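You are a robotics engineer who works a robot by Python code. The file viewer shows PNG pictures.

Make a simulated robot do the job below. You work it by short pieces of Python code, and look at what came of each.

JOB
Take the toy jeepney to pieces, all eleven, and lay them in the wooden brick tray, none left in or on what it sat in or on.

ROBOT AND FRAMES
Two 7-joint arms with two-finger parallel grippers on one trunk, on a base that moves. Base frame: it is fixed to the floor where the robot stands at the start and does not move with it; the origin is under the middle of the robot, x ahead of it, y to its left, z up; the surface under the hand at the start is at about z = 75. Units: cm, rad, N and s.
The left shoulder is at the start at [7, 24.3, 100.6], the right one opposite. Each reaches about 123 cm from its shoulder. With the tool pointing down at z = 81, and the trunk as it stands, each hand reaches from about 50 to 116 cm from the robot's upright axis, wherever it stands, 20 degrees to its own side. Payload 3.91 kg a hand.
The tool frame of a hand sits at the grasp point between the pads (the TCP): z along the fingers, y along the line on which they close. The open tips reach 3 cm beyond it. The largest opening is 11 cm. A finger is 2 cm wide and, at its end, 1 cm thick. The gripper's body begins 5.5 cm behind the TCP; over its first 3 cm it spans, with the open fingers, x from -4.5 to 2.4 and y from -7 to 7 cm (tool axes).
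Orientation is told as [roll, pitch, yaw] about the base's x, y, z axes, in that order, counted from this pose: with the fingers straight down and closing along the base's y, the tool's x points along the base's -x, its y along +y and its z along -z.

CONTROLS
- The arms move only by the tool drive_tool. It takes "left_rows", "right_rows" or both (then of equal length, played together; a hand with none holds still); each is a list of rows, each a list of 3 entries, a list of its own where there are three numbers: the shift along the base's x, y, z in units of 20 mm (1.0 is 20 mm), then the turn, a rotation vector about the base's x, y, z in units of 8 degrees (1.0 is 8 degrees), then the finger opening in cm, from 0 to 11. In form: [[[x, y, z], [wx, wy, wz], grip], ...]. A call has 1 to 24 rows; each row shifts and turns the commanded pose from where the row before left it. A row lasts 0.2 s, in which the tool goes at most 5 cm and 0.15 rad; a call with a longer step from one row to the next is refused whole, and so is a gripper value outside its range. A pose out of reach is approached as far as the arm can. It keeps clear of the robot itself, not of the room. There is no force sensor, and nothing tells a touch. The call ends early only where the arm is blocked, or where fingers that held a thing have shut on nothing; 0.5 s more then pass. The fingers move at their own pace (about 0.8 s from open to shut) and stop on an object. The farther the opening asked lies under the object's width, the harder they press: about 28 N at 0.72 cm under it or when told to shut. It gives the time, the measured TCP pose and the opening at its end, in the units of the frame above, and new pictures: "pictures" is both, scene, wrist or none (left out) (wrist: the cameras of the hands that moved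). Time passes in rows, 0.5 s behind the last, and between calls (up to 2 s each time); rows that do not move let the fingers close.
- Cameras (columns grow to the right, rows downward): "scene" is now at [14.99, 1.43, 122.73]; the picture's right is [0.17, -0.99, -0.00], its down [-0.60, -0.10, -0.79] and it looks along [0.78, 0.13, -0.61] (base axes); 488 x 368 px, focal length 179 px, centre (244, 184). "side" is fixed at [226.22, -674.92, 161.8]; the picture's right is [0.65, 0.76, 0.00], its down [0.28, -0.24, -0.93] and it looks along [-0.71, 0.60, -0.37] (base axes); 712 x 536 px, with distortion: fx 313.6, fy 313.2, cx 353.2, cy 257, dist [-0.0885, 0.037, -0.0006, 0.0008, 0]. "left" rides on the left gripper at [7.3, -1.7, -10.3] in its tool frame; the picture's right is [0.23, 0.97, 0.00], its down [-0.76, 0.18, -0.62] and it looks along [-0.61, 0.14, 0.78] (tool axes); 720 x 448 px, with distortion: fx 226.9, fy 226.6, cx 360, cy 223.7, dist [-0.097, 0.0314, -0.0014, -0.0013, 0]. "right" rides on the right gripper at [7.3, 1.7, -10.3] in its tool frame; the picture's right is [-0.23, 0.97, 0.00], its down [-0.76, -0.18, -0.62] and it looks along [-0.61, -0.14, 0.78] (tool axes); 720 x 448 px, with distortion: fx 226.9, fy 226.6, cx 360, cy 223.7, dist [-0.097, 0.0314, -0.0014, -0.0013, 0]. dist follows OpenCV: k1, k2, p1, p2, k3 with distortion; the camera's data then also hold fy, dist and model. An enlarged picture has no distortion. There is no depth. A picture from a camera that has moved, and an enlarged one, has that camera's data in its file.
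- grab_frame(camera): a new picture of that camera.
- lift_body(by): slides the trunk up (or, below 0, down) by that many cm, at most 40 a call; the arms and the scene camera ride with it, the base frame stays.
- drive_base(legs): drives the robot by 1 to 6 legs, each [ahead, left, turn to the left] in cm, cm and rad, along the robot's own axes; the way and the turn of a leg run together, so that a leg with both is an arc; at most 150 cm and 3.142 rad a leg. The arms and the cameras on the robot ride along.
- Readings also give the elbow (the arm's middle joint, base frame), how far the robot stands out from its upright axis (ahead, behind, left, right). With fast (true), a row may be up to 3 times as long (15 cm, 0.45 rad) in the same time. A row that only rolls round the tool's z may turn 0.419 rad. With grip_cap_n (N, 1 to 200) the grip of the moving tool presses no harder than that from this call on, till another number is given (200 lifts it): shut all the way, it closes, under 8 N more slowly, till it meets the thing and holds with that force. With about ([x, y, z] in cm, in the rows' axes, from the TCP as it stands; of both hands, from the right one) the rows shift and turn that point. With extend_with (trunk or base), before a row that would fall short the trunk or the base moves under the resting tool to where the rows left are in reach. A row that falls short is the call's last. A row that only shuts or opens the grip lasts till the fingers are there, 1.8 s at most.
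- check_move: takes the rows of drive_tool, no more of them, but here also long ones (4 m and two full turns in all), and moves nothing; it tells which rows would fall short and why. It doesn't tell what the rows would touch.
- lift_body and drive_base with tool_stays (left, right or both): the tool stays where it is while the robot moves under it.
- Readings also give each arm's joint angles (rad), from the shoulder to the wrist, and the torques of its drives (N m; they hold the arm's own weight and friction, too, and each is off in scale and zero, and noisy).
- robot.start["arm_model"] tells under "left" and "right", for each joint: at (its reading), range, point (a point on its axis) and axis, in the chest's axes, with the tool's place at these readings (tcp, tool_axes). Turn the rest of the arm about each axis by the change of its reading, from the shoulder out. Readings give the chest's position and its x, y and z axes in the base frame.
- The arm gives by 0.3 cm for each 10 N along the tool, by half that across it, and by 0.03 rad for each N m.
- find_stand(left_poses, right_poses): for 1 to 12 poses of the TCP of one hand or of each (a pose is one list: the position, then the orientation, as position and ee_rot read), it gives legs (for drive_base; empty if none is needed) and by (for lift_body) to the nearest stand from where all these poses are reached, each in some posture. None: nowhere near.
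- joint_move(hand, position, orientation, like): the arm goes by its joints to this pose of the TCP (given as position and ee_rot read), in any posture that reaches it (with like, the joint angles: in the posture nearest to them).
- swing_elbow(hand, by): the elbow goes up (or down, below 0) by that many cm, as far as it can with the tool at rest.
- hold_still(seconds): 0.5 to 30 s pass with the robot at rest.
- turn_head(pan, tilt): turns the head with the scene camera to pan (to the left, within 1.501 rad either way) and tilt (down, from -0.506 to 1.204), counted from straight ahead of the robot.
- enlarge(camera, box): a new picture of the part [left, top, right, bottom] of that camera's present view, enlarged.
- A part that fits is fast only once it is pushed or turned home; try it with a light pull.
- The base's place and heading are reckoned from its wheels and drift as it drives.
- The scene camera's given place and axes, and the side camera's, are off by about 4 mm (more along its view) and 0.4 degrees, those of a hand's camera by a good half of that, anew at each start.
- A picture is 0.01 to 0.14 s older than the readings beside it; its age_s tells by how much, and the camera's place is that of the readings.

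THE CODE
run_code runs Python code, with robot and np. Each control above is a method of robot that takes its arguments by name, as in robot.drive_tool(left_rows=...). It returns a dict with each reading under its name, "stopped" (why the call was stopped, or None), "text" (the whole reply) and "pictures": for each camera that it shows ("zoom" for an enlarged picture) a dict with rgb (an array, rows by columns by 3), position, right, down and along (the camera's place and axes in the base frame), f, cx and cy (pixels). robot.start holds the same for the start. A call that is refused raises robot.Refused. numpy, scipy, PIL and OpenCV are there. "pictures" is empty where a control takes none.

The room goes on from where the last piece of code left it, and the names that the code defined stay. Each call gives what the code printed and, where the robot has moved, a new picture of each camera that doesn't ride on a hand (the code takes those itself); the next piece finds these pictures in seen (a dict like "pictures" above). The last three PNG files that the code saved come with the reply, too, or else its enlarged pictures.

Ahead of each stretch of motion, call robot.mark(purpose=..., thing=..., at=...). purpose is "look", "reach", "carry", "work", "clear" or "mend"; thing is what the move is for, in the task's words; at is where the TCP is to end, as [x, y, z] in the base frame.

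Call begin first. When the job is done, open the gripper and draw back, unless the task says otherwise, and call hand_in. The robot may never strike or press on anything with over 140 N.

Request:
begin()

```text
The code runs in /workdir/runs/start0.
time: 0.0
left_position: [90.71, 24.25, 96.34]
left_ee_rot: [0.002, 0.0, 0.0]
left_opening: 11.0
left_joint angles: [1.414, 0.59, -0.995, 1.41, 1.335, -2.018, 0.726]
left_joint torques: [54.19, 3.81, 17.27, 3.82, 0.45, -0.78, -0.14]
left_elbow: [53.19, 51.79, 95.21]
right_position: [70.95, -20.84, 110.04]
right_ee_rot: [-0.001, 0.0, 0.0]
right_opening: 10.98
right_joint angles: [1.707, 0.778, -1.173, 1.834, -1.339, 2.012, -2.014]
right_joint torques: [39.9, 0.82, 14.76, -5.08, 0.32, 0.18, -0.27]
right_elbow: [47.17, -59.53, 107.49]
trunk travel left (down, up): [-45.1, 48.9]
robot x, y, heading: [0.09, 0.07, 0.001]
stands out: [97.5, 27.0, 61.7, 69.2]
chest position: [1.1, -0.03, 100.4]
chest axes: [[0.9999, 0.0, -0.0108], [0.0, 1.0, 0.0003], [0.0108, -0.0003, 0.9999]]
head pan, tilt: [0.169, 0.646]
at 0 s; pictures: scene, side
```

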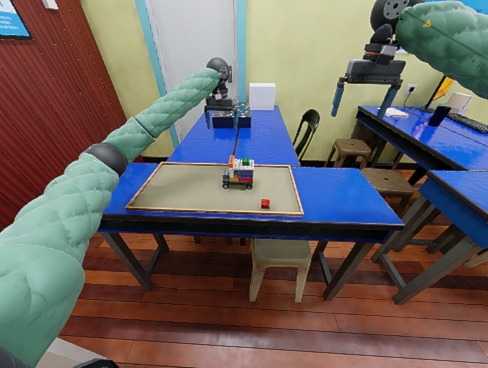

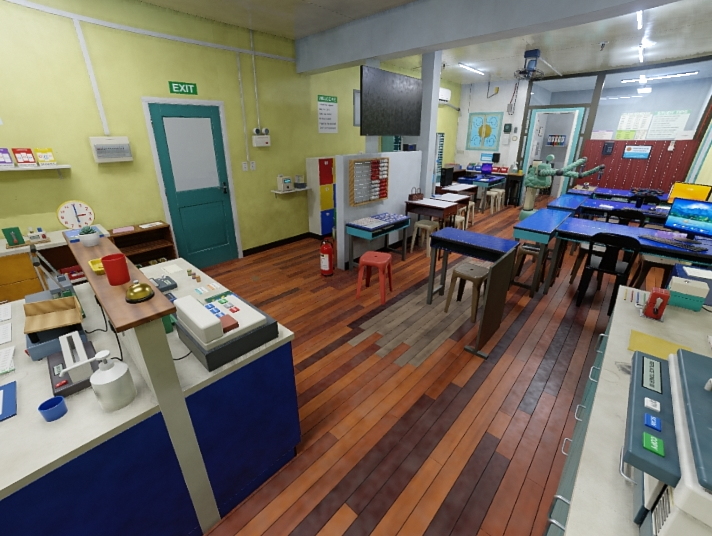

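```python
from PIL import Image
import json
def save(p,name):
    Image.fromarray(np.asarray(p['rgb']).astype(np.uint8)).save(name)
print(robot.start.keys())
z=robot.enlarge(camera='scene',box=[205,140,285,220]); save(z['pictures']['zoom'],'a.png')
print({k:v for k,v in z['pictures']['zoom'].items() if k!='rgb'}, z['pictures']['zoom']['rgb'].shape)
z=robot.enlarge(camera='scene',box=[115,80,315,230]); save(z['pictures']['zoom'],'b.png')
l=robot.grab_frame(camera='left'); save(l['pictures']['left'],'c.png')
print({k:v for k,v in l['pictures']['left'].items() if k!='rgb'})
print(robot.start['arm_model'])
```

```text
dict_keys(['stopped', 'text', 'time', 'left_position', 'left_ee_rot', 'left_opening', 'left_joint angles', 'left_joint torques', 'left_elbow', 'right_position', 'right_ee_rot', 'right_opening', 'right_joint angles', 'right_joint torques', 'right_elbow', 'trunk travel left (down, up)', 'robot x, y, heading', 'stands out', 'chest position', 'chest axes', 'head pan, tilt', 'pictures', 'arm_model'])
{'position': array([ 14.99,   1.43, 122.73]), 'right': array([ 0.1679, -0.9858, -0.0021]), 'down': array([-0.6024, -0.1009, -0.7918]), 'along': array([ 0.7804,  0.1342, -0.6107]), 'f': 822.6, 'cx': 239.4, 'cy': 202.4, 'age_s': 0.022} (368, 488, 3)
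{'position': array([ 83.45,  22.63, 106.72]), 'right': array([-0.2287,  0.9735,  0.0017]), 'down': array([0.7629, 0.1781, 0.6215]), 'along': array([ 0.6047,  0.1434, -0.7834]), 'f': 226.9, 'cx': 360.0, 'cy': 223.7, 'fy': 226.6, 'dist': array([-0.097 ,  0.0314, -0.0014, -0.0013,  0.    ]), 'model': 'radial', 'age_s': 0.038}
{'left': {'at': [1.41354, 0.58957, -0.99449, 1.40988, 1.33535, -2.01778, 0.72658], 'range': [[-1.15192, 2.96706], [-0.40143, 2.56563], [-2.56563, 2.56563], [0.03491, 2.51327], [-2.86234, 2.86234], [-2.00713, 2.00713], [-3.00197, 3.00197]], 'point': [[5.91, 15.62, 0.14], [5.91, 24.28, 0.13], [19.25, 33.3, -1.84], [52.39, 51.76, -4.69], [65.71, 44.65, 1.7], [88.3, 24.32, 16.83], [88.41, 24.33, 11.33]], 'axis': [[0.0, -1.0, 0.0003], [0.146, 0.0003, 0.9893], [-0.8223, -0.556, 0.1215], [0.1773, -0.4532, -0.8736], [-0.6655, 0.5987, -0.4457], [-0.6636, -0.7479, -0.0137], [-0.0203, -0.0003, 0.9998]], 'slides': [False, False, False, False, False, False, False], 'tcp': [88.69, 24.33, -2.16], 'tool_axes': [[-0.9998, -0.0006, -0.0203], [-0.0006, 1.0, 0.0003], [0.0203, 0.0003, -0.9998]]}, 'right': {'at': [1.70728, 0.77842, -1.17234, 1.83469, -1.33832, 2.01254, -2.01394], 'range': [[-1.15192, 2.96706], [-0.40143, 2.56563], [-2.56563, 2.56563], [0.03491, 2.51327], [-2.86234, 2.86234], [-2.00713, 2.00713], [-3.00197, 3.00197]], 'point': [[5.91, -15.56, 0.14], [5.91, -24.22, 0.15], [17.34, -35.61, 1.85], [46.16, -59.76, 7.59], [55.31, -48.59, 15.37], [68.19, -20.86, 30.13], [68.3, -20.87, 24.63]], 'axis': [[0.0, -1.0, 0.0003], [0.1468, -0.0003, -0.9892], [0.7043, -0.7022, 0.1047], [-0.4048, -0.276, 0.8717], [0.3793, 0.8168, 0.4348], [-0.9029, 0.4294, -0.019], [0.0206, -0.0008, -0.9998]], 'slides': [False, False, False, False, False, False, False], 'tcp': [68.58, -20.88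, 11.13], 'tool_axes': [[-0.9998, 0.0006, -0.0206], [0.0007, 1.0, -0.0008], [0.0206, -0.0008, -0.9998]]}}
at 0 s; pictures: a.png, b.png, c.png
```

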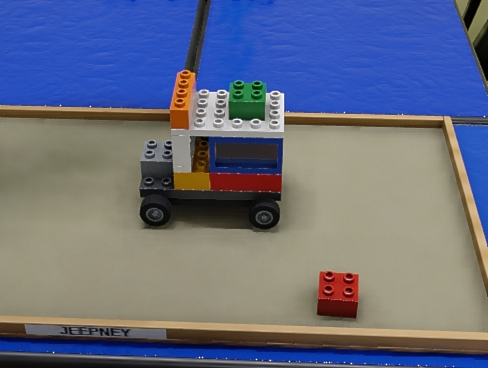

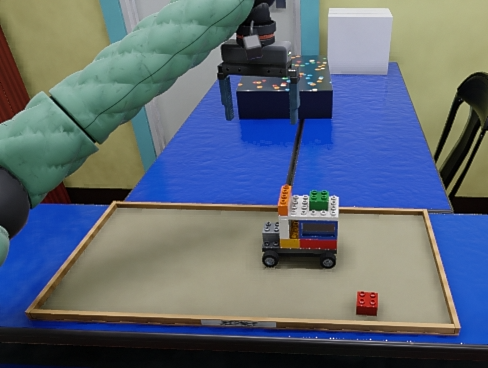

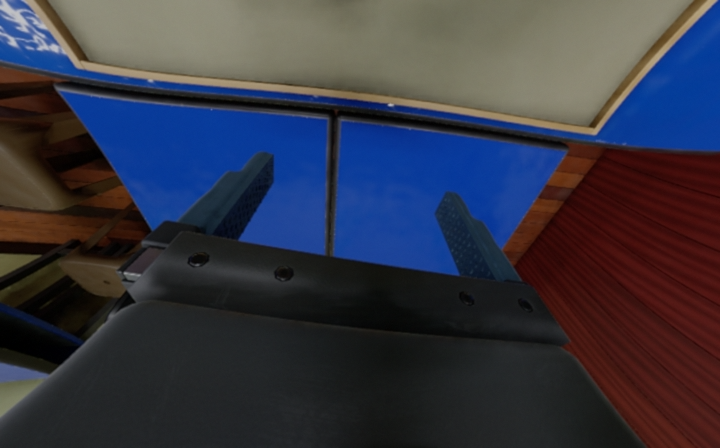

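```python
z=robot.enlarge(camera='scene',box=[214,150,266,196]); Z0=z['pictures']['zoom']
Image.fromarray(Z0['rgb']).resize((1220,920),Image.LANCZOS).save('a.png')
print({k:v for k,v in Z0.items() if k!='rgb'})
r=robot.grab_frame(camera='right'); save(r['pictures']['right'],'b.png')
print({k:v for k,v in r['pictures']['right'].items() if k!='rgb'})
z=robot.enlarge(camera='side',box=[540,150,660,240]); save(z['pictures']['zoom'],'c.png')
```

```text
{'position': array([ 14.99,   1.43, 122.73]), 'right': array([ 0.1679, -0.9858, -0.0021]), 'down': array([-0.6024, -0.1009, -0.7918]), 'along': array([ 0.7804,  0.1342, -0.6107]), 'f': 1430.7, 'cx': 276.0, 'cy': 272.0, 'age_s': 0.022}
{'position': array([ 63.71, -19.39, 120.25]), 'right': array([ 0.2274,  0.9738, -0.0016]), 'down': array([ 0.7624, -0.177 ,  0.6224]), 'along': array([ 0.6059, -0.1427, -0.7827]), 'f': 226.9, 'cx': 360.0, 'cy': 223.7, 'fy': 226.6, 'dist': array([-0.097 ,  0.0314, -0.0014, -0.0013,  0.    ]), 'model': 'radial', 'age_s': 0.024}
at 0 s; pictures: a.png, b.png, c.png
```

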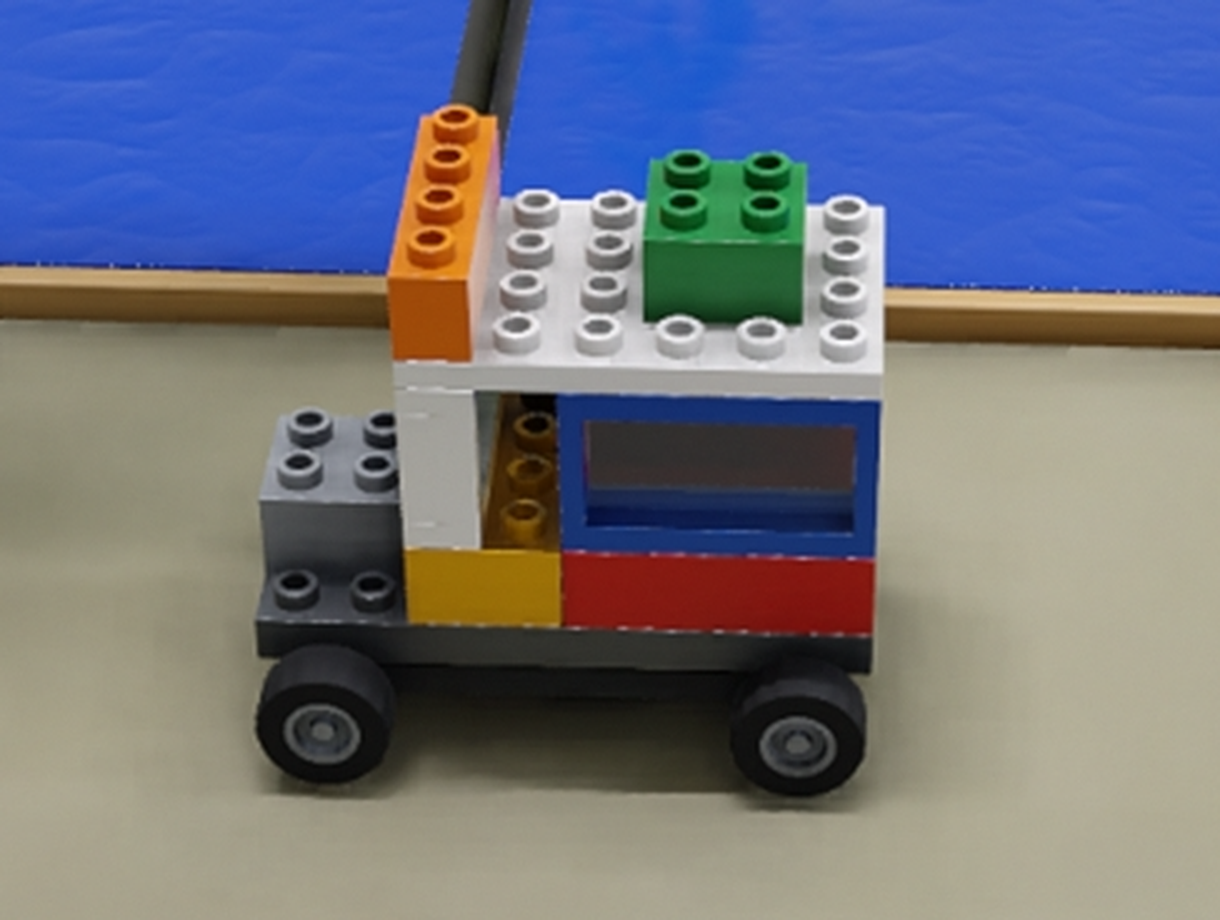

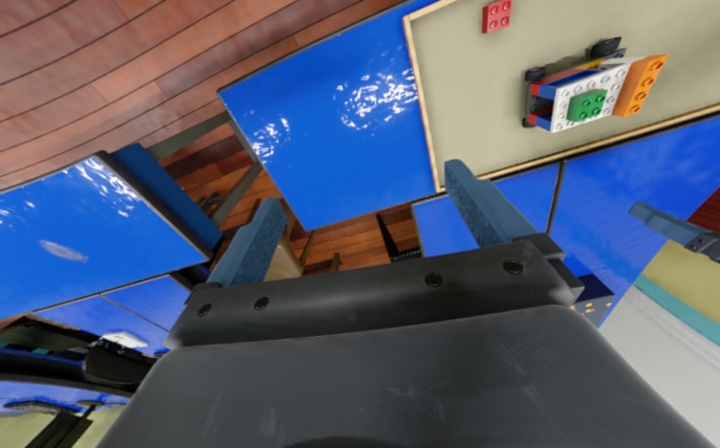

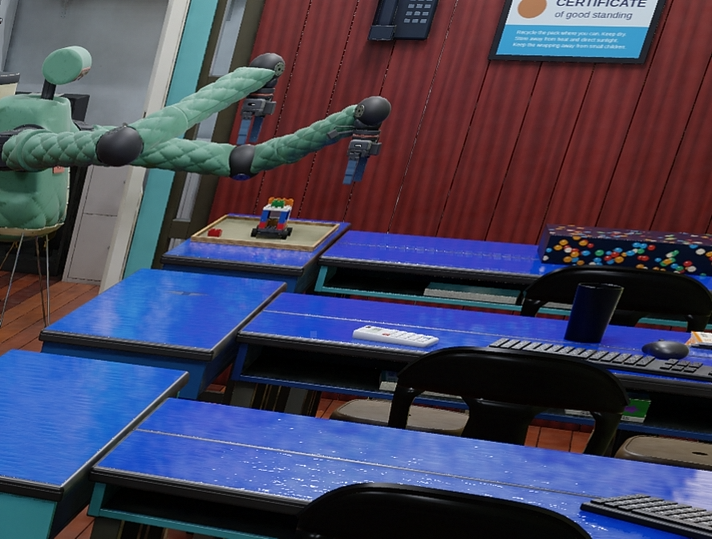

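```python
z=robot.enlarge(camera='right',box=[510,20,690,140]); ZR=z['pictures']['zoom']
print({k:v for k,v in ZR.items() if k!='rgb'},ZR['rgb'].shape)
Image.fromarray(ZR['rgb']).resize((1440,896),Image.LANCZOS).save('a.png')
z=robot.enlarge(camera='side',box=[576,178,600,196]); ZS=z['pictures']['zoom']; save(ZS,'c.png')
print({k:v for k,v in ZS.items() if k!='rgb'},ZS['rgb'].shape)
```

```text
{'position': array([ 63.71, -19.39, 120.25]), 'right': array([ 0.2274,  0.9738, -0.0016]), 'down': array([ 0.7624, -0.177 ,  0.6224]), 'along': array([ 0.6059, -0.1427, -0.7827]), 'f': 771.5, 'cx': -500.2, 'cy': 746.8, 'age_s': 0.024} (450, 720, 3)
{'position': array([ 226.22, -674.92,  161.8 ]), 'right': array([0.6459, 0.7634, 0.    ]), 'down': array([ 0.2797, -0.2366, -0.9305]), 'along': array([-0.7103,  0.601 , -0.3664]), 'f': 4535.2, 'cx': -3181.6, 'cy': 1324.5, 'age_s': 0.044} (539, 712, 3)
at 0 s; pictures: a.png, c.png
```

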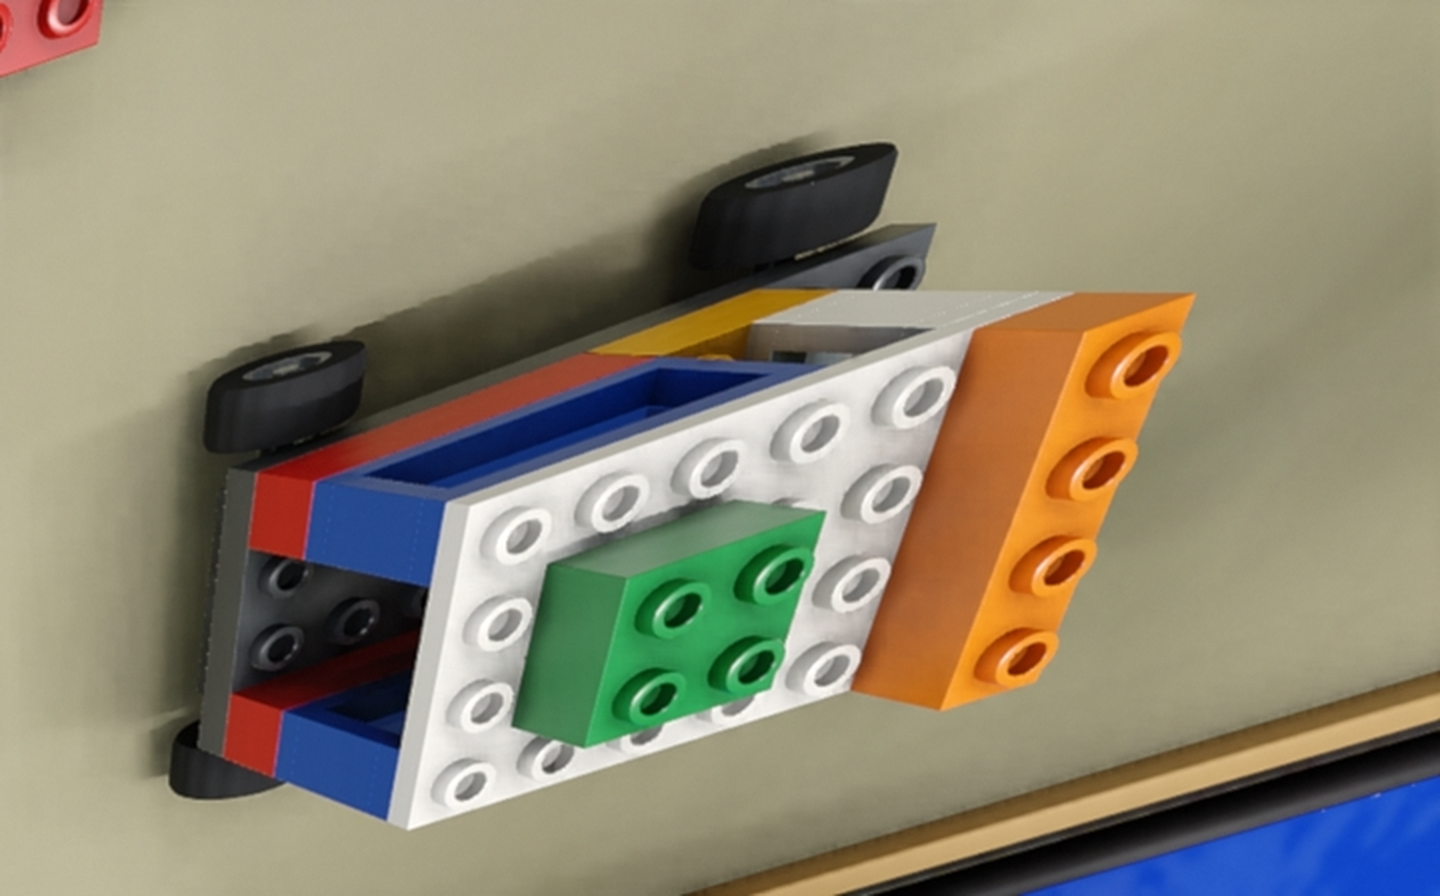

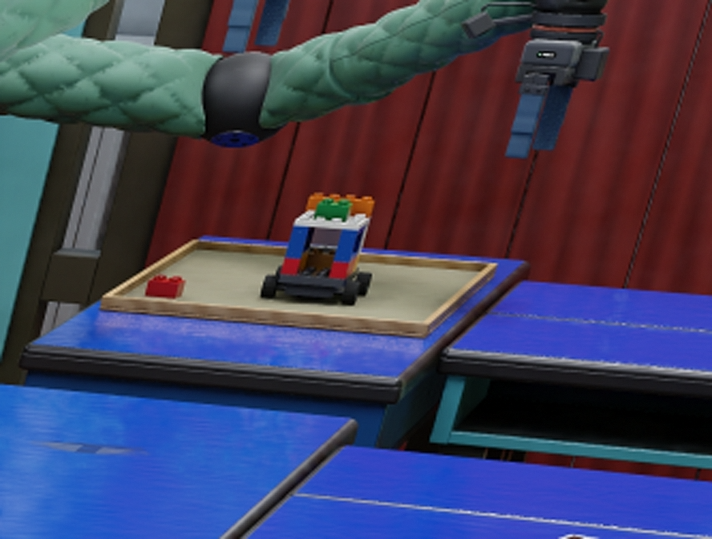

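```python
import cv2
from scipy.spatial.transform import Rotation as Rot
from scipy.optimize import least_squares
np.set_printoptions(precision=2,suppress=True,linewidth=150)
def ray(c,u,v,s=1):
    u=(u+.5)/s-.5 if s!=1 else u; v=(v+.5)/s-.5 if s!=1 else v
    if 'dist' in c and c['dist'] is not None:
        K=np.array([[c['f'],0,c['cx']],[0,c.get('fy',c['f']),c['cy']],[0,0,1]])
        x,y=cv2.undistortPoints(np.array([[[u,v]]],float),K,np.array(c['dist'])).ravel()
    else: x,y=(u-c['cx'])/c['f'],(v-c['cy'])/c['f']
    d=x*c['right']+y*c['down']+c['along']
    return np.array(c['position']),d/np.linalg.norm(d)
def tri(*rs):
    A=np.zeros((3,3));b=np.zeros(3)
    for o,d in rs:
        M=np.eye(3)-np.outer(d,d);A+=M;b+=M@o
    p=np.linalg.solve(A,b)
    return p,[round(float(np.linalg.norm(np.cross(p-o,d))),2) for o,d in rs]
def onz(r,z):
    o,d=r; return o+d*(z-o[2])/d[2]
def proj(c,P,s=1):
    P=np.atleast_2d(P)-c['position']
    x=P@c['right']/(P@c['along']);y=P@c['down']/(P@c['along'])
    if 'dist' in c and c['dist'] is not None:
        k1,k2,p1,p2,k3=c['dist'];r2=x*x+y*y;k=1+k1*r2+k2*r2**2+k3*r2**3
        x,y=x*k+2*p1*x*y+p2*(r2+2*x*x),y*k+p1*(r2+2*y*y)+2*p2*x*y
    uv=np.c_[c['f']*x+c['cx'],c.get('fy',c['f'])*y+c['cy']]
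    return (uv+.5)*s-.5
pts={'roof nr':((884,373),(468,503)),'roof fr':((885,207),(409,829)),'or nf':((388,275),(1196,294)),'or nr':((468,278),(1085,333)),'or fr':((497,117),(943,710)),
'gr nr':((804,243),(626,577)),'gr nf':((644,239),(826,511)),'gr fr':((807,163),(585,748)),'red bnr':((872,635),(257,471)),'red tnr':((875,560),(317,481)),'ch nf':((256,620),(936,224))}
for k,(a,b) in pts.items(): print(k,*tri(ray(Z0,*a,2.5),ray(ZR,*b,2)))
S0=robot.start['pictures']['scene']; R0=r['pictures']['right']; L0=l['pictures']['left']
for uv in [(126,208),(161,163),(290,166),(303,214)]: print(onz(ray(S0,*uv),77))
for uv in [(403,17),(437,192)]: print(onz(ray(R0,*uv),77))
for uv in [(76,68),(597,134)]: print(onz(ray(L0,*uv),77))
print(tri(ray(S0,265.5,201.5),ray(R0,500,14)))
```

```text
roof nr [73.73  7.62 84.76] [0.1, 0.1]
roof fr [80.1   8.43 84.78] [0.07, 0.07]
or nf [72.64 17.22 86.69] [0.07, 0.07]
or nr [72.83 15.69 86.68] [0.06, 0.06]
or fr [79.14 16.46 86.7 ] [0.07, 0.07]
gr nr [75.16  9.46 86.68] [0.08, 0.08]
gr nf [74.8  12.59 86.69] [0.06, 0.06]
gr fr [78.31  9.86 86.69] [0.07, 0.07]
red bnr [73.78  7.66 78.3 ] [0.12, 0.12]
red tnr [73.79  7.69 80.24] [0.07, 0.07]
ch nf [72.29 20.41 78.23] [0.09, 0.09]
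[52.61 50.72 77.  ]
[83.42 54.85 77.  ]
[91.07 -7.97 77.  ]
[ 60.14 -11.35  77.  ]
[ 60.94 -12.3   77.  ]
[92.31 -8.6  77.  ]
[92.   -7.93 77.  ]
[84.03 55.87 77.  ]
(array([63.71,  1.67, 77.38]), [0.17, 0.17])
at 0 s; pictures: none, as the robot has not moved
```

```python
def zoom(cam,box,name,s=2):
    z=robot.enlarge(camera=cam,box=[int(round(b)) for b in box])['pictures']['zoom']
    h,w=z['rgb'].shape[:2]
    Image.fromarray(z['rgb']).resize((int(w*s),int(h*s)),Image.LANCZOS).save(name); return z
ZG=zoom('scene',[300,0,460,120],'a.png')
ZG2=zoom('side',[586,160,616,183],'b.png',1.5)
ZG3=zoom('scene',[180,55,280,130],'c.png')
```

```text
at 0 s; pictures: a.png, b.png, c.png
```

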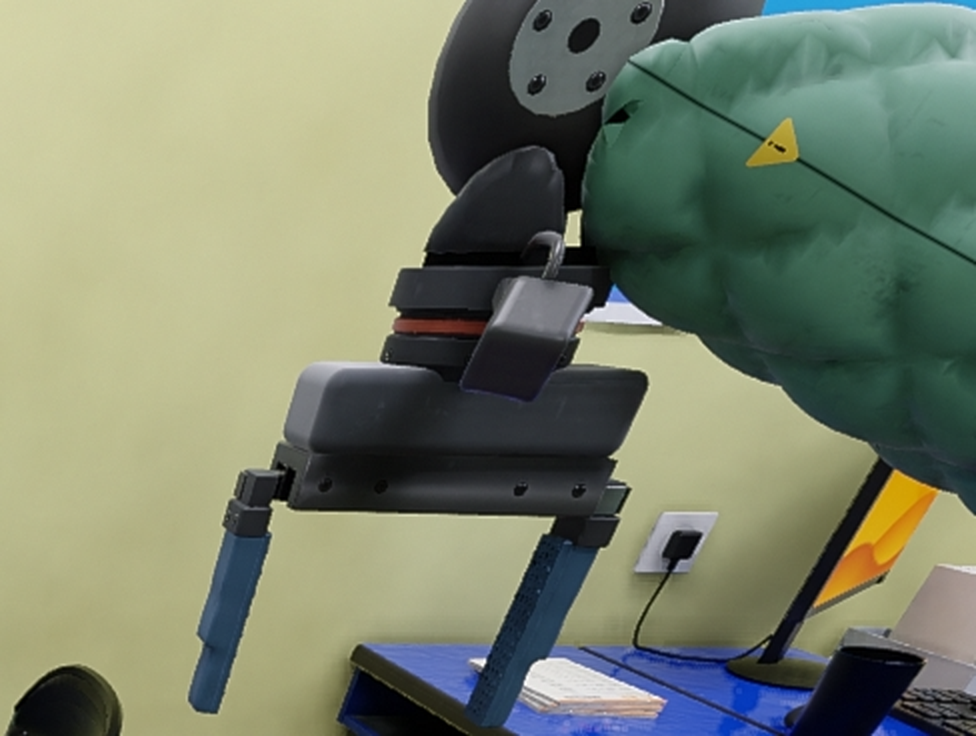

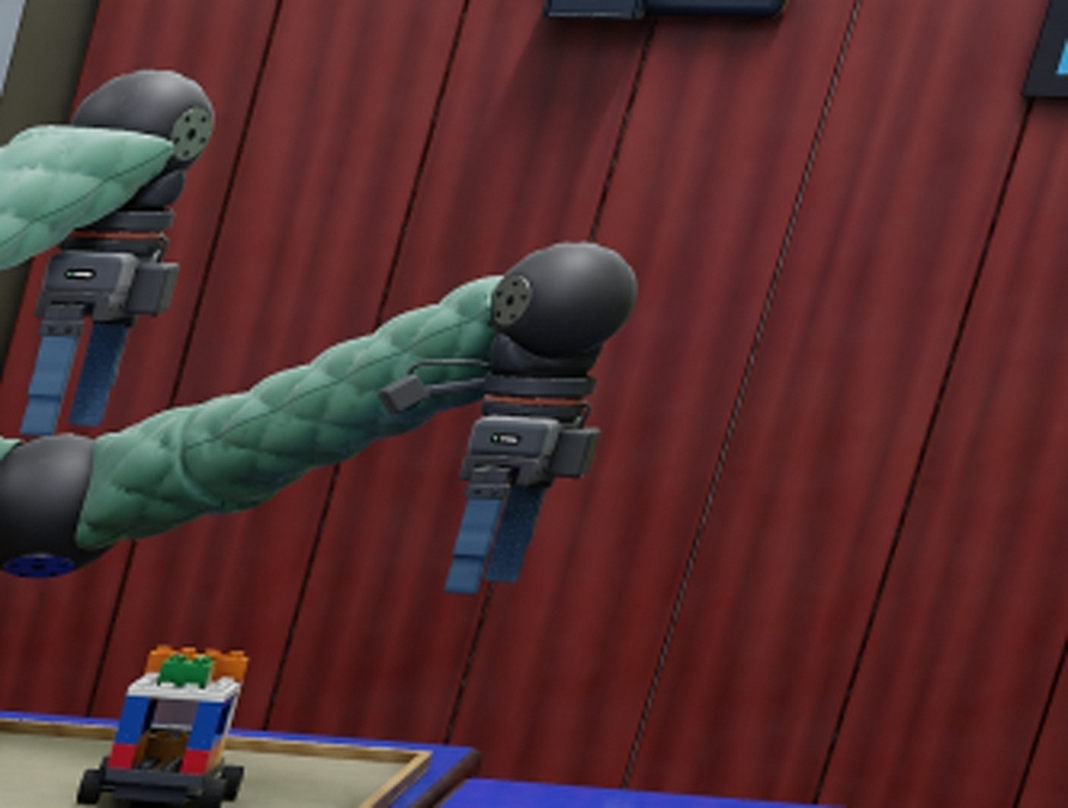

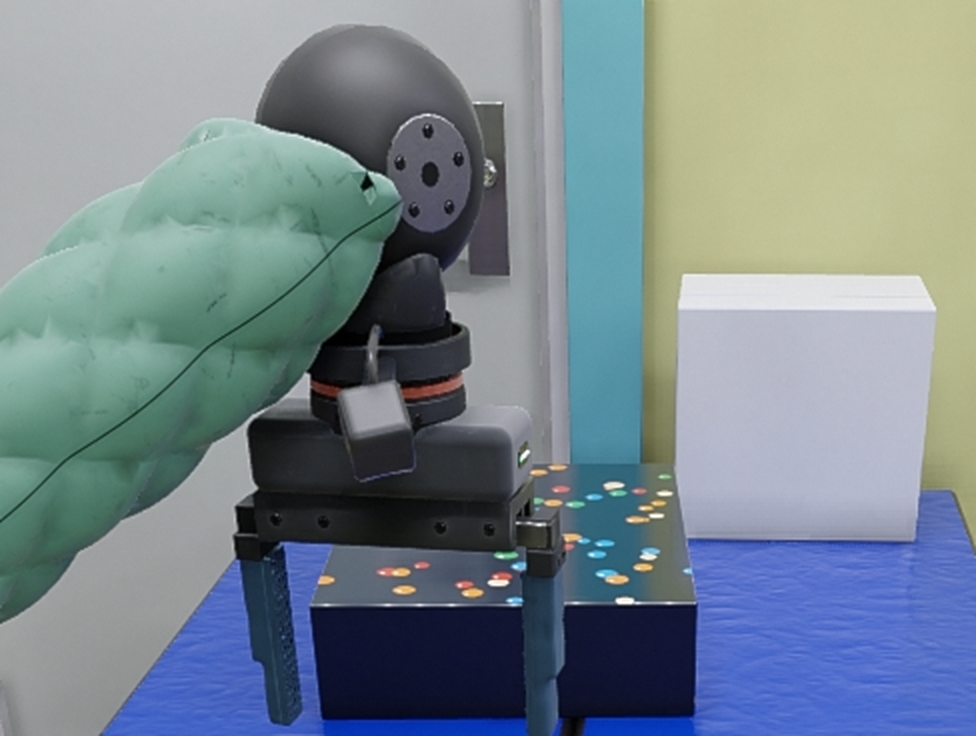

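```python
mod={'roof nr':(0,0,6.4),'roof fr':(6.4,0,6.4),'or nf':(0,9.6,8.32),'or nr':(0,8,8.32),'or fr':(6.4,8,8.32),'gr nr':(1.6,1.6,8.32),'gr nf':(1.6,4.8,8.32),'gr fr':(4.8,1.6,8.32),'red bnr':(0,0,0),'red tnr':(0,0,1.92),'ch nf':(0,12.8,0)}
def res(p):
    R=Rot.from_euler('z',p[3]);o=[]
    for k,(a,b) in pts.items():
        P=p[:3]+R.apply(mod[k])
        for oo,d in (ray(Z0,*a,2.5),ray(ZR,*b,2)): o+=list(np.cross(P-oo,d))
    return o
s=least_squares(res,[73.7,7.6,78.3,.12]);print(s.x,np.degrees(s.x[3]),np.abs(s.fun).max())
JO=s.x[:3].copy();JY=s.x[3]
def J(v,u,w): return JO+Rot.from_euler('z',JY).apply([v,u,w])
def Ji(P): return Rot.from_euler('z',-JY).apply(np.array(P)-JO)
def onv(r,v,ax=0):
    o,d=r;o=Ji(o);d=Rot.from_euler('z',-JY).apply(d);return o+d*(v-o[ax])/d[ax]
for k,(a,b) in {'hub rear':((798,745),(287,366)),'hub front':((322,733),(800,172))}.items():
    p,e=tri(ray(Z0,*a,2.5),ray(ZR,*b,2));print(k,Ji(p),e)
for uv in [(256,620),(257,657),(872,635),(871,672),(562,628),(562,665),(884,373),(882,401),(875,560)]: print(uv,onv(ray(Z0,*uv,2.5),0))
for uv in [(731,745),(866,745),(798,797),(798,745),(256,730),(390,730)]: print(uv,onv(ray(Z0,*uv,2.5),-1.45))
for uv in [(259,500),(266,580)]: print('hood',uv,onv(ray(Z0,*uv,2.5),1.6))
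Z1=zoom('right',[515,60,565,135],'a.png')
Z2=zoom('scene',[250,155,315,222],'b.png')
Z3=zoom('scene',[120,155,185,222],'c.png')
```

```text
[73.77  7.68 78.35  0.12] 6.9391666314356195 0.1504872519761733
hub rear [-1.44  1.45 -1.85] [0.11, 0.11]
hub front [-1.42 11.35 -1.89] [0.1, 0.1]
(256, 620) [ 0.   12.85  0.02]
(257, 657) [ 0.   12.9  -0.95]
(872, 635) [0.   0.06 0.06]
(871, 672) [ 0.    0.06 -0.9 ]
(562, 628) [0.   6.48 0.03]
(562, 665) [-0.    6.5  -0.94]
(884, 373) [0.   0.01 6.46]
(882, 401) [0.   0.03 5.81]
(875, 560) [0.   0.06 1.96]
(731, 745) [-1.45  2.91 -1.79]
(866, 745) [-1.45  0.13 -1.69]
(798, 797) [-1.45  1.5  -3.13]
(798, 745) [-1.45  1.53 -1.74]
(256, 730) [-1.45 12.78 -1.75]
(390, 730) [-1.45  9.98 -1.65]
hood (259, 500) [ 1.6  12.87  1.94]
hood (266, 580) [ 1.6  12.88 -0.12]
at 0 s; pictures: a.png, b.png, c.png
```

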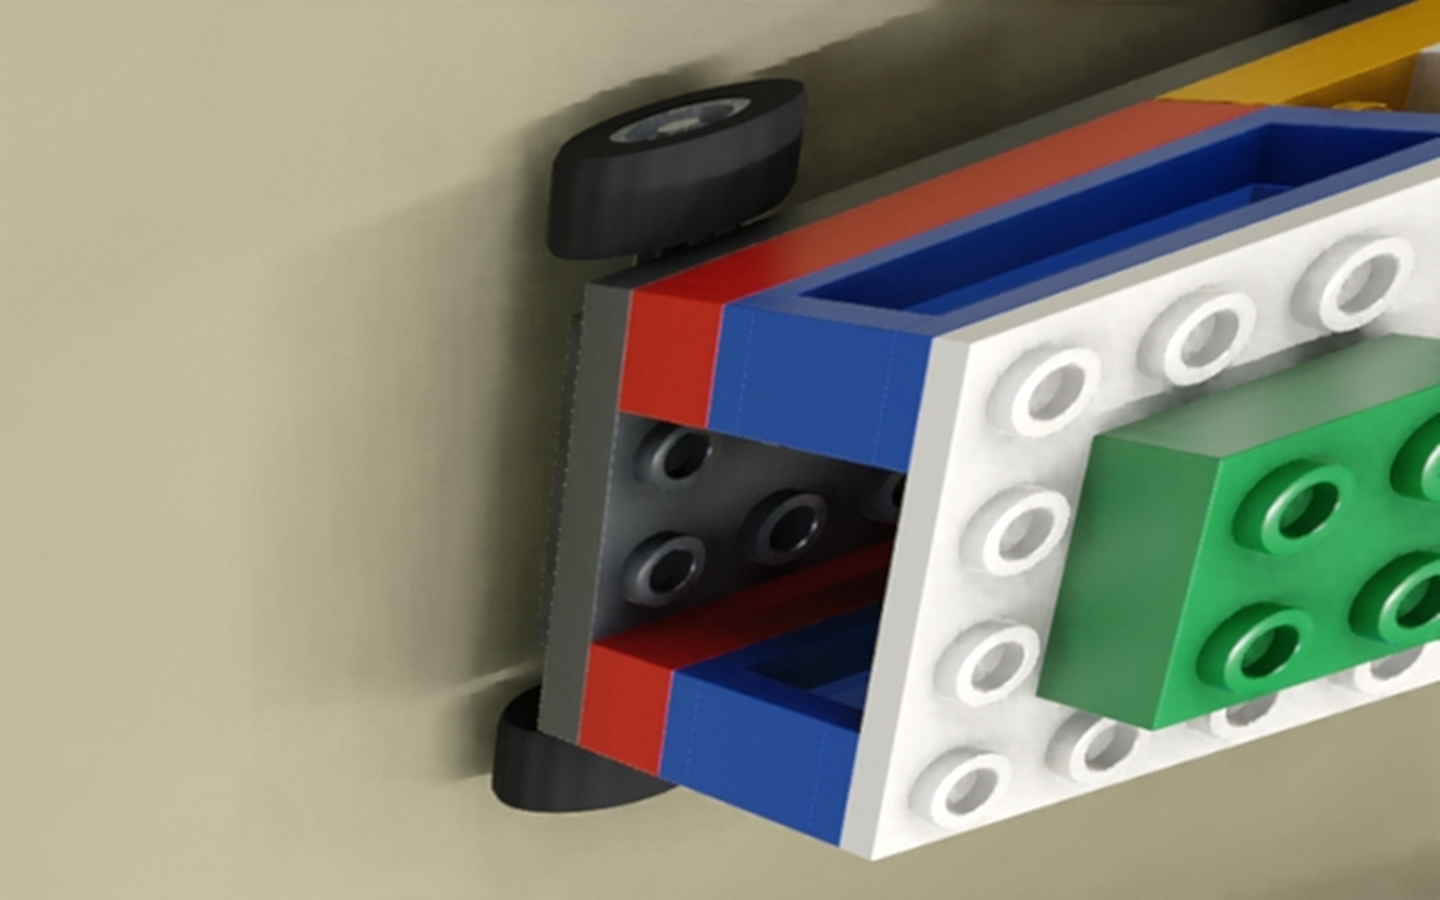

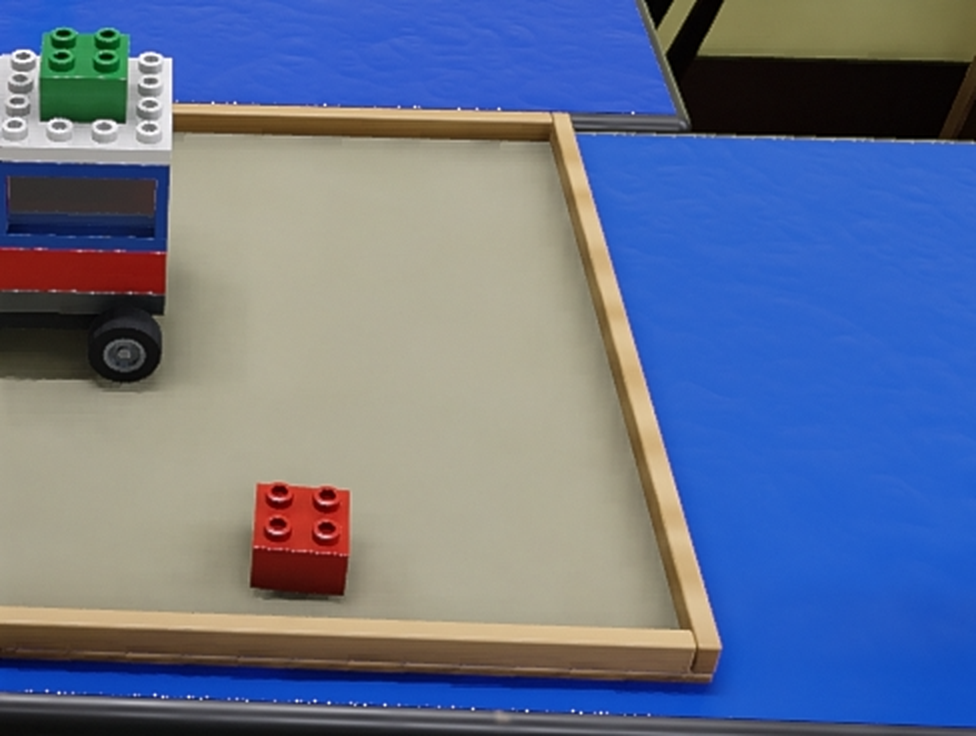

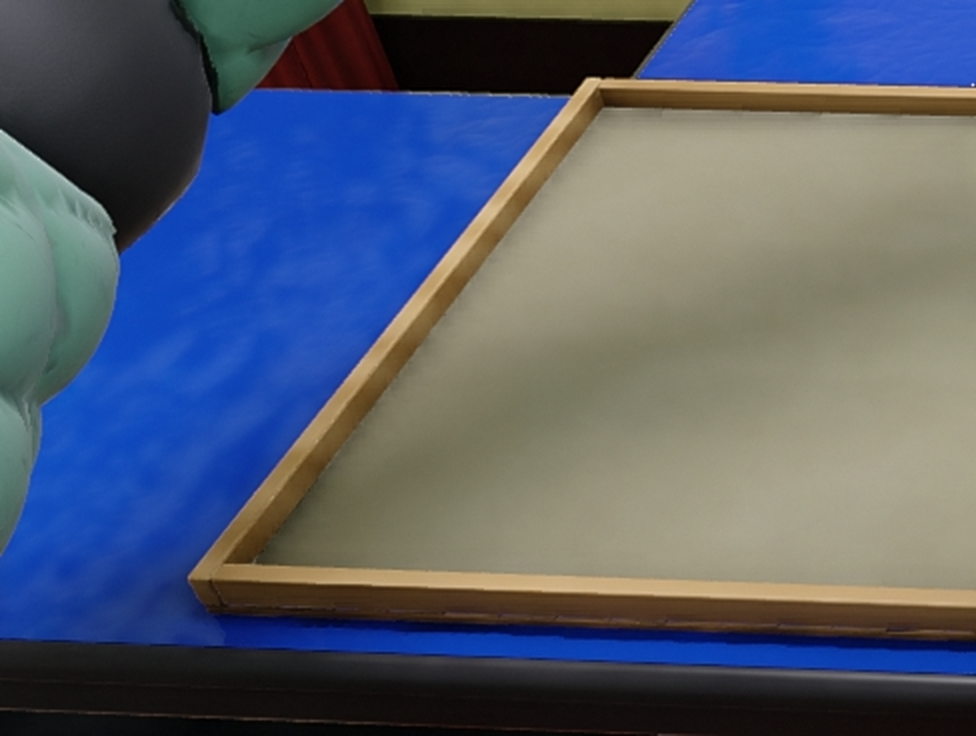

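```python
from scipy.spatial.transform import Slerp
from scipy.ndimage import gaussian_filter1d
RD=Rot.from_matrix(np.diag([-1,1,-1.]))
def toolR(e): return Rot.from_euler('xyz',e)*RD
def ori(theta,dyaw=0):
    # fingers close across the jeepney; theta: angle of tool z below +u (90 = straight down)
    t=np.radians(theta);z=np.array([0,np.cos(t),-np.sin(t)]);x=np.array([0,np.sin(t),np.cos(t)])
    return Rot.from_euler('z',JY+dyaw)*Rot.from_matrix(np.c_[x,np.cross(z,x),z])
def tcp(tip,R): return np.array(tip)-3*R.apply([0,0,1])
last=robot.start
cmd={h:[np.array(last[h+'_position'],float),toolR(last[h+'_ee_rot']),11.0] for h in('left','right')}
def plan(h,wps,n=None,step=3.5,rstep=.125,blend=1.0,gspan=(0,1)):
    P=[cmd[h][0]]+[np.array(w[0],float) for w in wps];Rs=[cmd[h][1]]+[w[1] for w in wps];G=[cmd[h][2]]+[w[2] for w in wps]
    d=[max(np.linalg.norm(P[i+1]-P[i]),(Rs[i+1]*Rs[i].inv()).magnitude()*step/rstep,1e-3) for i in range(len(wps))]
    s=np.r_[0,np.cumsum(d)];L=s[-1];ss=np.linspace(0,L,801)
    X=np.stack([np.interp(ss,s,np.array(P)[:,k]) for k in range(3)],1)
    if len(wps)>1 and blend>0:
        E=np.r_[2*X[0]-X[:0:-1],X,2*X[-1]-X[-2::-1]];X=gaussian_filter1d(E,blend/L*800,axis=0)[800:1601]
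    if n is None: n=int(np.ceil(L/step))+2
    w=np.minimum(1,np.minimum(np.arange(1,n+1),np.arange(n,0,-1))/3.);t=np.cumsum(w)/w.sum()*L;t[-1]=L;t=np.minimum(t,L)
    sl=Slerp(s,Rot.concatenate(Rs))
    return [(np.array([np.interp(x,ss,X[:,k]) for k in range(3)]),sl(x),float(np.interp(x,s,G))) for x in t]
def rows(h,poses):
    p,R,_=cmd[h];o=[]
    for q,Q,g in poses:
        o.append([((q-p)/2).tolist(),((Q*R.inv()).as_rotvec()/np.radians(8)).tolist(),float(np.clip(g,0,11))]);p,R=q,Q
    return o
def status():
    for h in('left','right'):
        p=np.array(last[h+'_position']);R=toolR(last[h+'_ee_rot'])
        print(h,'tip(J)',Ji(p+3*R.apply([0,0,1])),'err',p-cmd[h][0],'rerr deg',np.degrees((R*cmd[h][1].inv()).as_rotvec()),'open',last[h+'_opening'],'tq',last[h+'_joint torques'])
def go(left=None,right=None,check=False,**kw):
    global last
    a={}
    if left: a['left_rows']=rows('left',left)
    if right: a['right_rows']=rows('right',right)
    if check: print(robot.check_move(**a)['text']);return
    last=robot.drive_tool(**a,**kw)
    if left: cmd['left']=list(left[-1])
    if right: cmd['right']=list(right[-1])
    print('t',last['time'],'stopped',last['stopped']);status()
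    if last['stopped']: print(last['text']);raise RuntimeError('stopped')
    return last
RH=ori(20);RV=ori(90)
hold=tcp(J(3.2,5.7,-.61),RH);prehold=hold-7.5*RH.apply([0,0,1])
pg=tcp(J(3.2,3.2,7.05),RV)
pl=plan('left',[(pg+[0,0,5],RV,6)],n=17)
pr=plan('right',[(prehold,RH,8.6)],n=17)
go(pl,pr,check=True)
go([pl[-1],(pg,RV,6),(tcp(J(.8,3.6,3.5),RV),RV,4)],[pr[-1],(hold,RH,8.6),(hold,RH,6.4)],check=True)
print(hold,prehold,pg)
```

```text
every row is in reach
every row is in reach
[76.6  10.92 78.77] [77.45  3.93 81.33] [76.56 11.24 88.4 ]
at 0 s; pictures: scene, side
```

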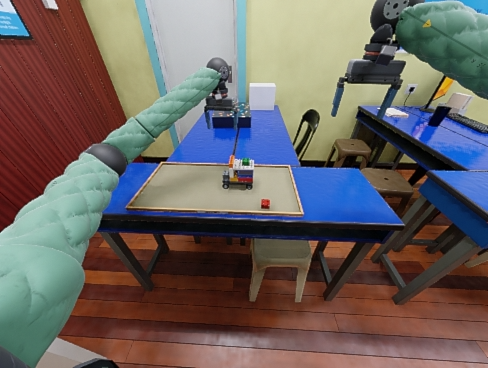

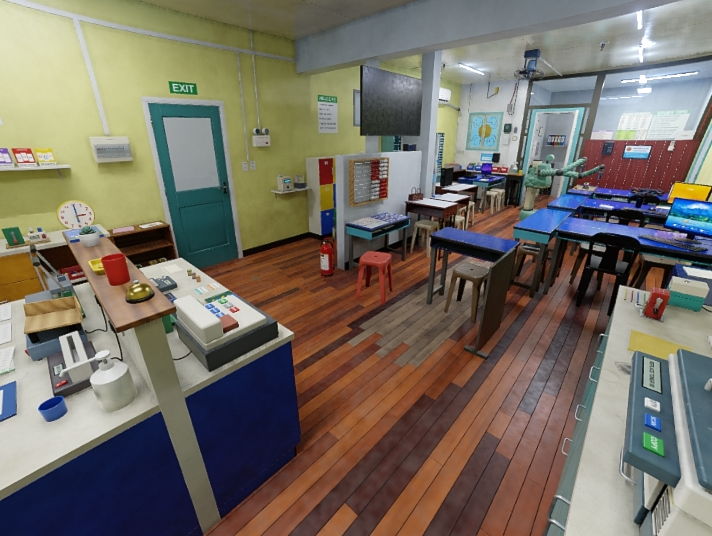

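```python
robot.mark(purpose='reach',thing='toy jeepney: chassis to steady it, and green roof brick',at=hold.tolist())
o=go(pl,pr)
print(o['text'])
L1=robot.grab_frame(camera='left')['pictures']['left'];R1=robot.grab_frame(camera='right')['pictures']['right']
BOX={'green':(1.6,4.8,1.6,4.8,6.4,8.32),'orange':(0,6.4,8,9.6,6.4,8.32),'roof':(0,6.4,0,9.6,5.76,6.4),'screen':(0,6.4,8,9.6,1.92,5.76),
'blueN':(0,1.6,0,6.4,1.92,5.76),'blueF':(4.8,6.4,0,6.4,1.92,5.76),'redN':(0,1.6,0,6.4,0,1.92),'redF':(4.8,6.4,0,6.4,0,1.92),'yellow':(0,6.4,6.4,9.6,0,1.92),'hood':(1.6,4.8,9.6,12.8,0,1.92),'chassis':(0,6.4,0,12.8,-.96,0)}
import itertools
def corners(k):
    b=BOX[k];return np.array([J(b[i],b[2+j],b[4+m]) for i,j,m in itertools.product((0,1),repeat=3)])
def overlay(c,name,keys,s=2):
    im=cv2.resize(np.ascontiguousarray(c['rgb']),None,fx=s,fy=s,interpolation=cv2.INTER_CUBIC)
    for k in keys:
        uv=proj(c,corners(k),s)
        for p in uv: cv2.circle(im,tuple(int(round(x)) for x in p),2,(255,0,255),-1)
    Image.fromarray(im).save(name)
overlay(L1,'a.png',BOX);overlay(R1,'b.png',BOX)
```

```text
t 4.6 stopped None
left tip(J) [ 3.24  3.2  12.19] err [0.04 0.01 0.14] rerr deg [-0.05 -0.06  0.1 ] open 5.99 tq [48.59, 1.04, 19.76, -0.59, 0.23, -0.92, -0.07]
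right tip(J) [ 2.96 -1.55  2.17] err [-0.21 -0.23  0.23] rerr deg [-0.28  0.05  0.08] open 8.57 tq [43.55, 6.4, 17.52, 4.33, 0.9, -0.49, -0.19]
time: 4.6
left_position: [76.6, 11.25, 93.54]
left_ee_rot: [0.001, -0.001, -1.448]
left_opening: 5.99
left_joint angles: [1.571, 0.649, -1.33, 1.794, 1.614, -1.803, -0.298]
left_joint torques: [48.59, 1.04, 19.76, -0.59, 0.23, -0.92, -0.07]
left_elbow: [52.56, 53.96, 101.66]
right_position: [77.24, 3.7, 81.56]
right_ee_rot: [-0.004, 1.217, -1.452]
right_opening: 8.57
right_joint angles: [1.236, 0.665, -1.337, 1.73, -0.85, 0.773, -1.087]
right_joint torques: [43.55, 6.4, 17.52, 4.33, 0.9, -0.49, -0.19]
right_elbow: [49.48, -54.86, 86.68]
left joints allow a turn about the tool's z of: [2.618, -3.316]
right joints allow a turn about the tool's z of: [5.236, -2.094]
trunk travel left (down, up): [-45.1, 48.9]
robot x, y, heading: [0.09, 0.07, 0.001]
stands out: [86.6, 27.0, 62.9, 63.8]
chest position: [1.03, 0.04, 100.61]
chest axes: [[0.9999, 0.0, -0.0106], [0.0, 1.0, 0.0001], [0.0106, -0.0001, 0.9999]]
head pan, tilt: [0.169, 0.646]
at 5 s; pictures: scene, side, a.png, b.png
```

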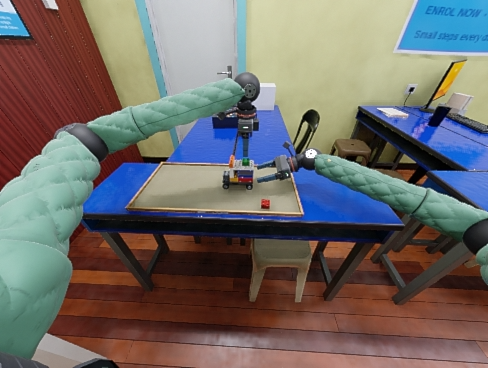

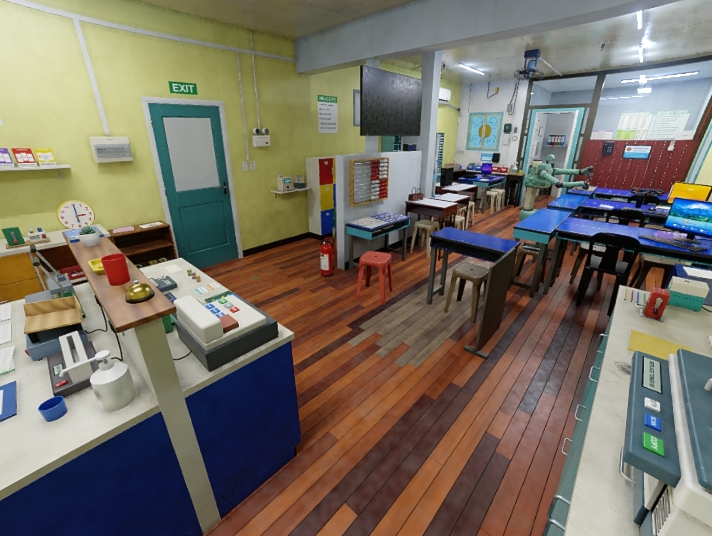

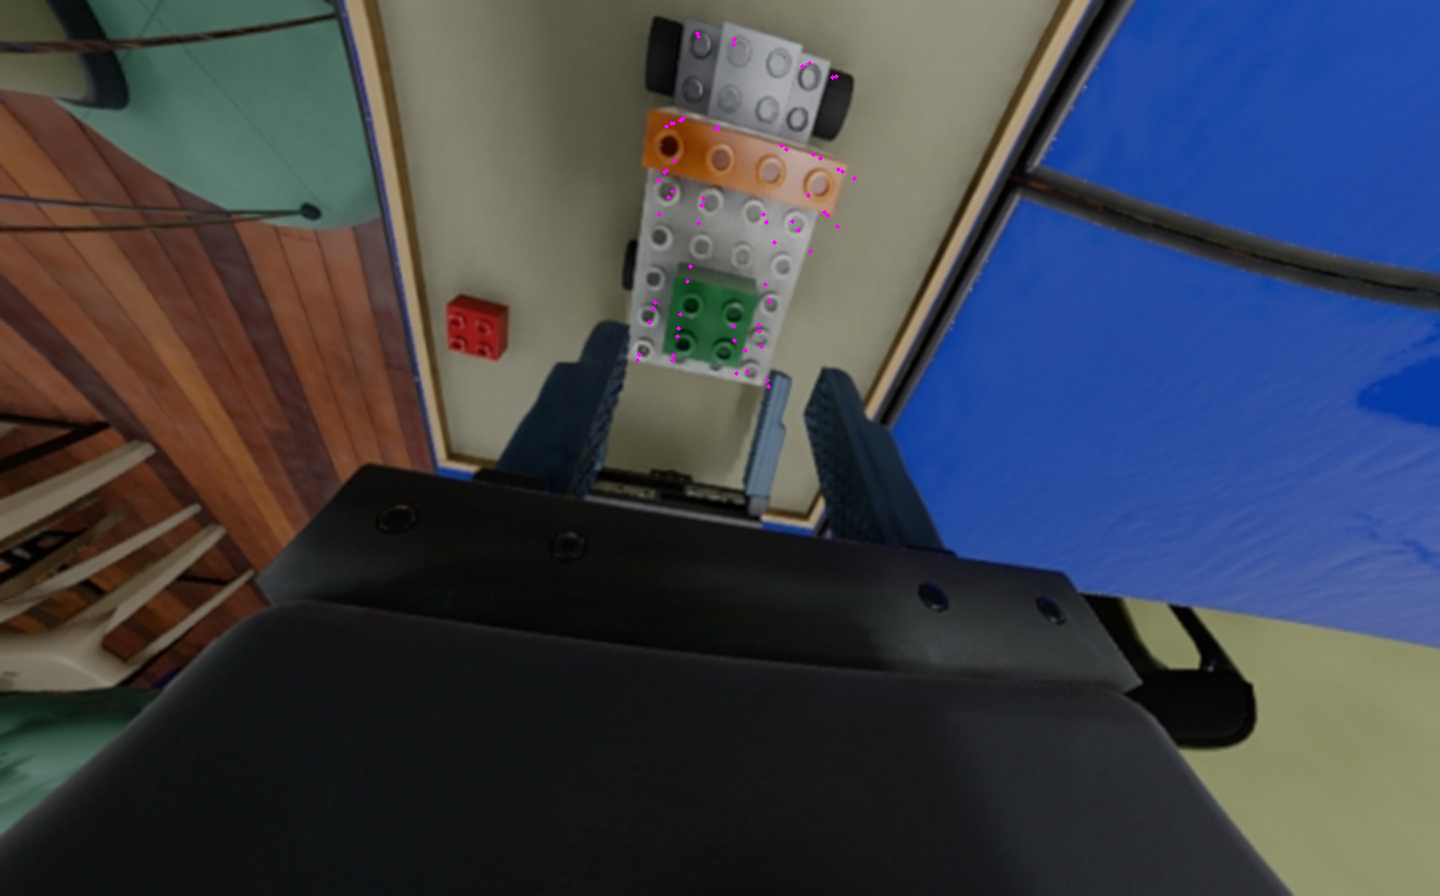

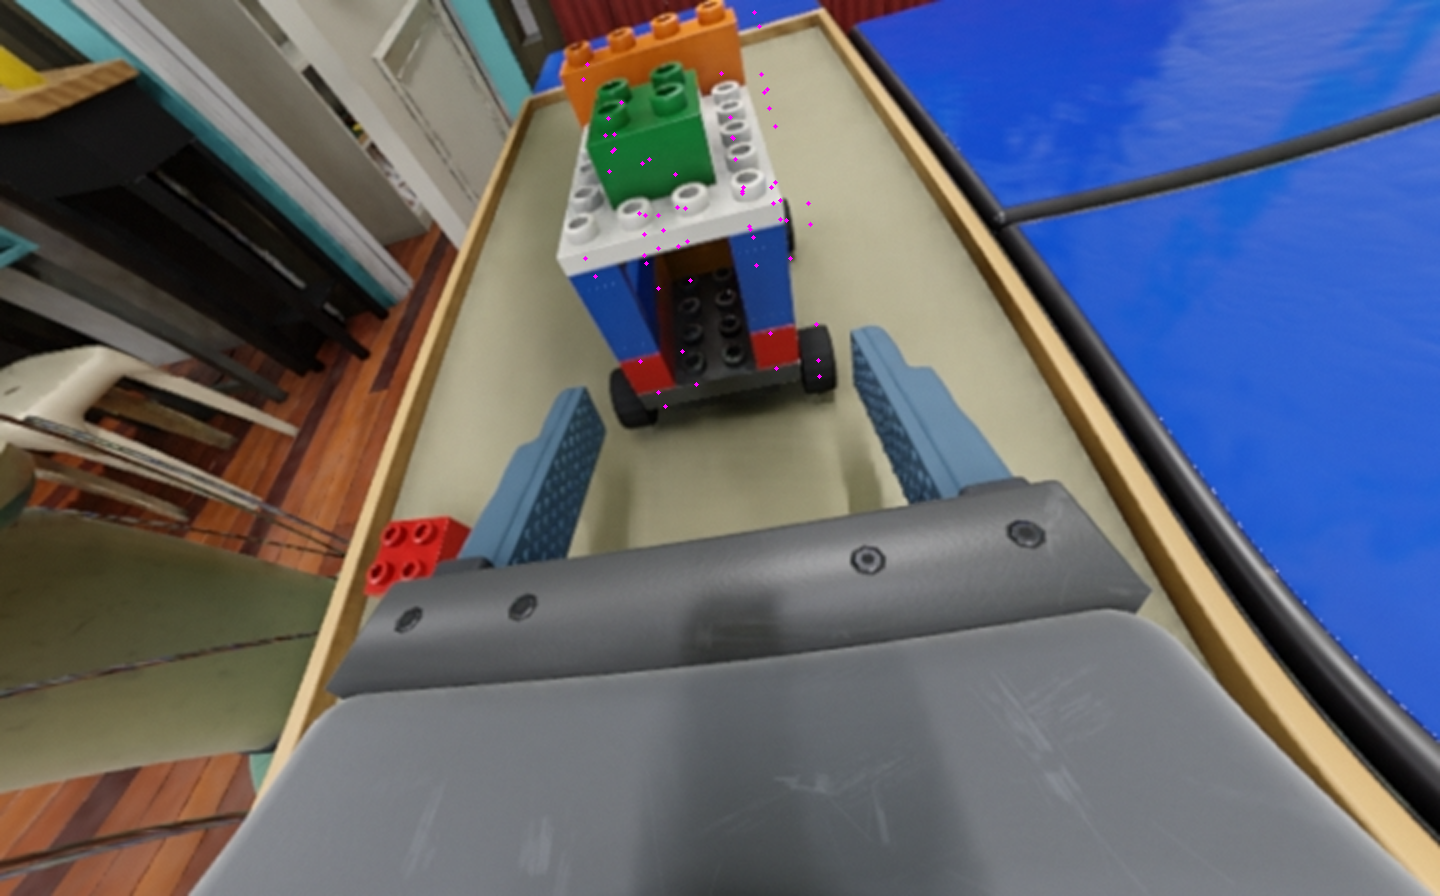

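```python
ZL1=zoom('left',[250,0,470,220],'a.png')
ZR1=zoom('right',[250,20,470,240],'b.png')
ZS1=zoom('scene',[210,130,300,200],'c.png',2.5)
o1=robot.grab_frame(camera='scene');print(o1['text'])
```

```text
taken
at 5 s; pictures: a.png, b.png, c.png
```

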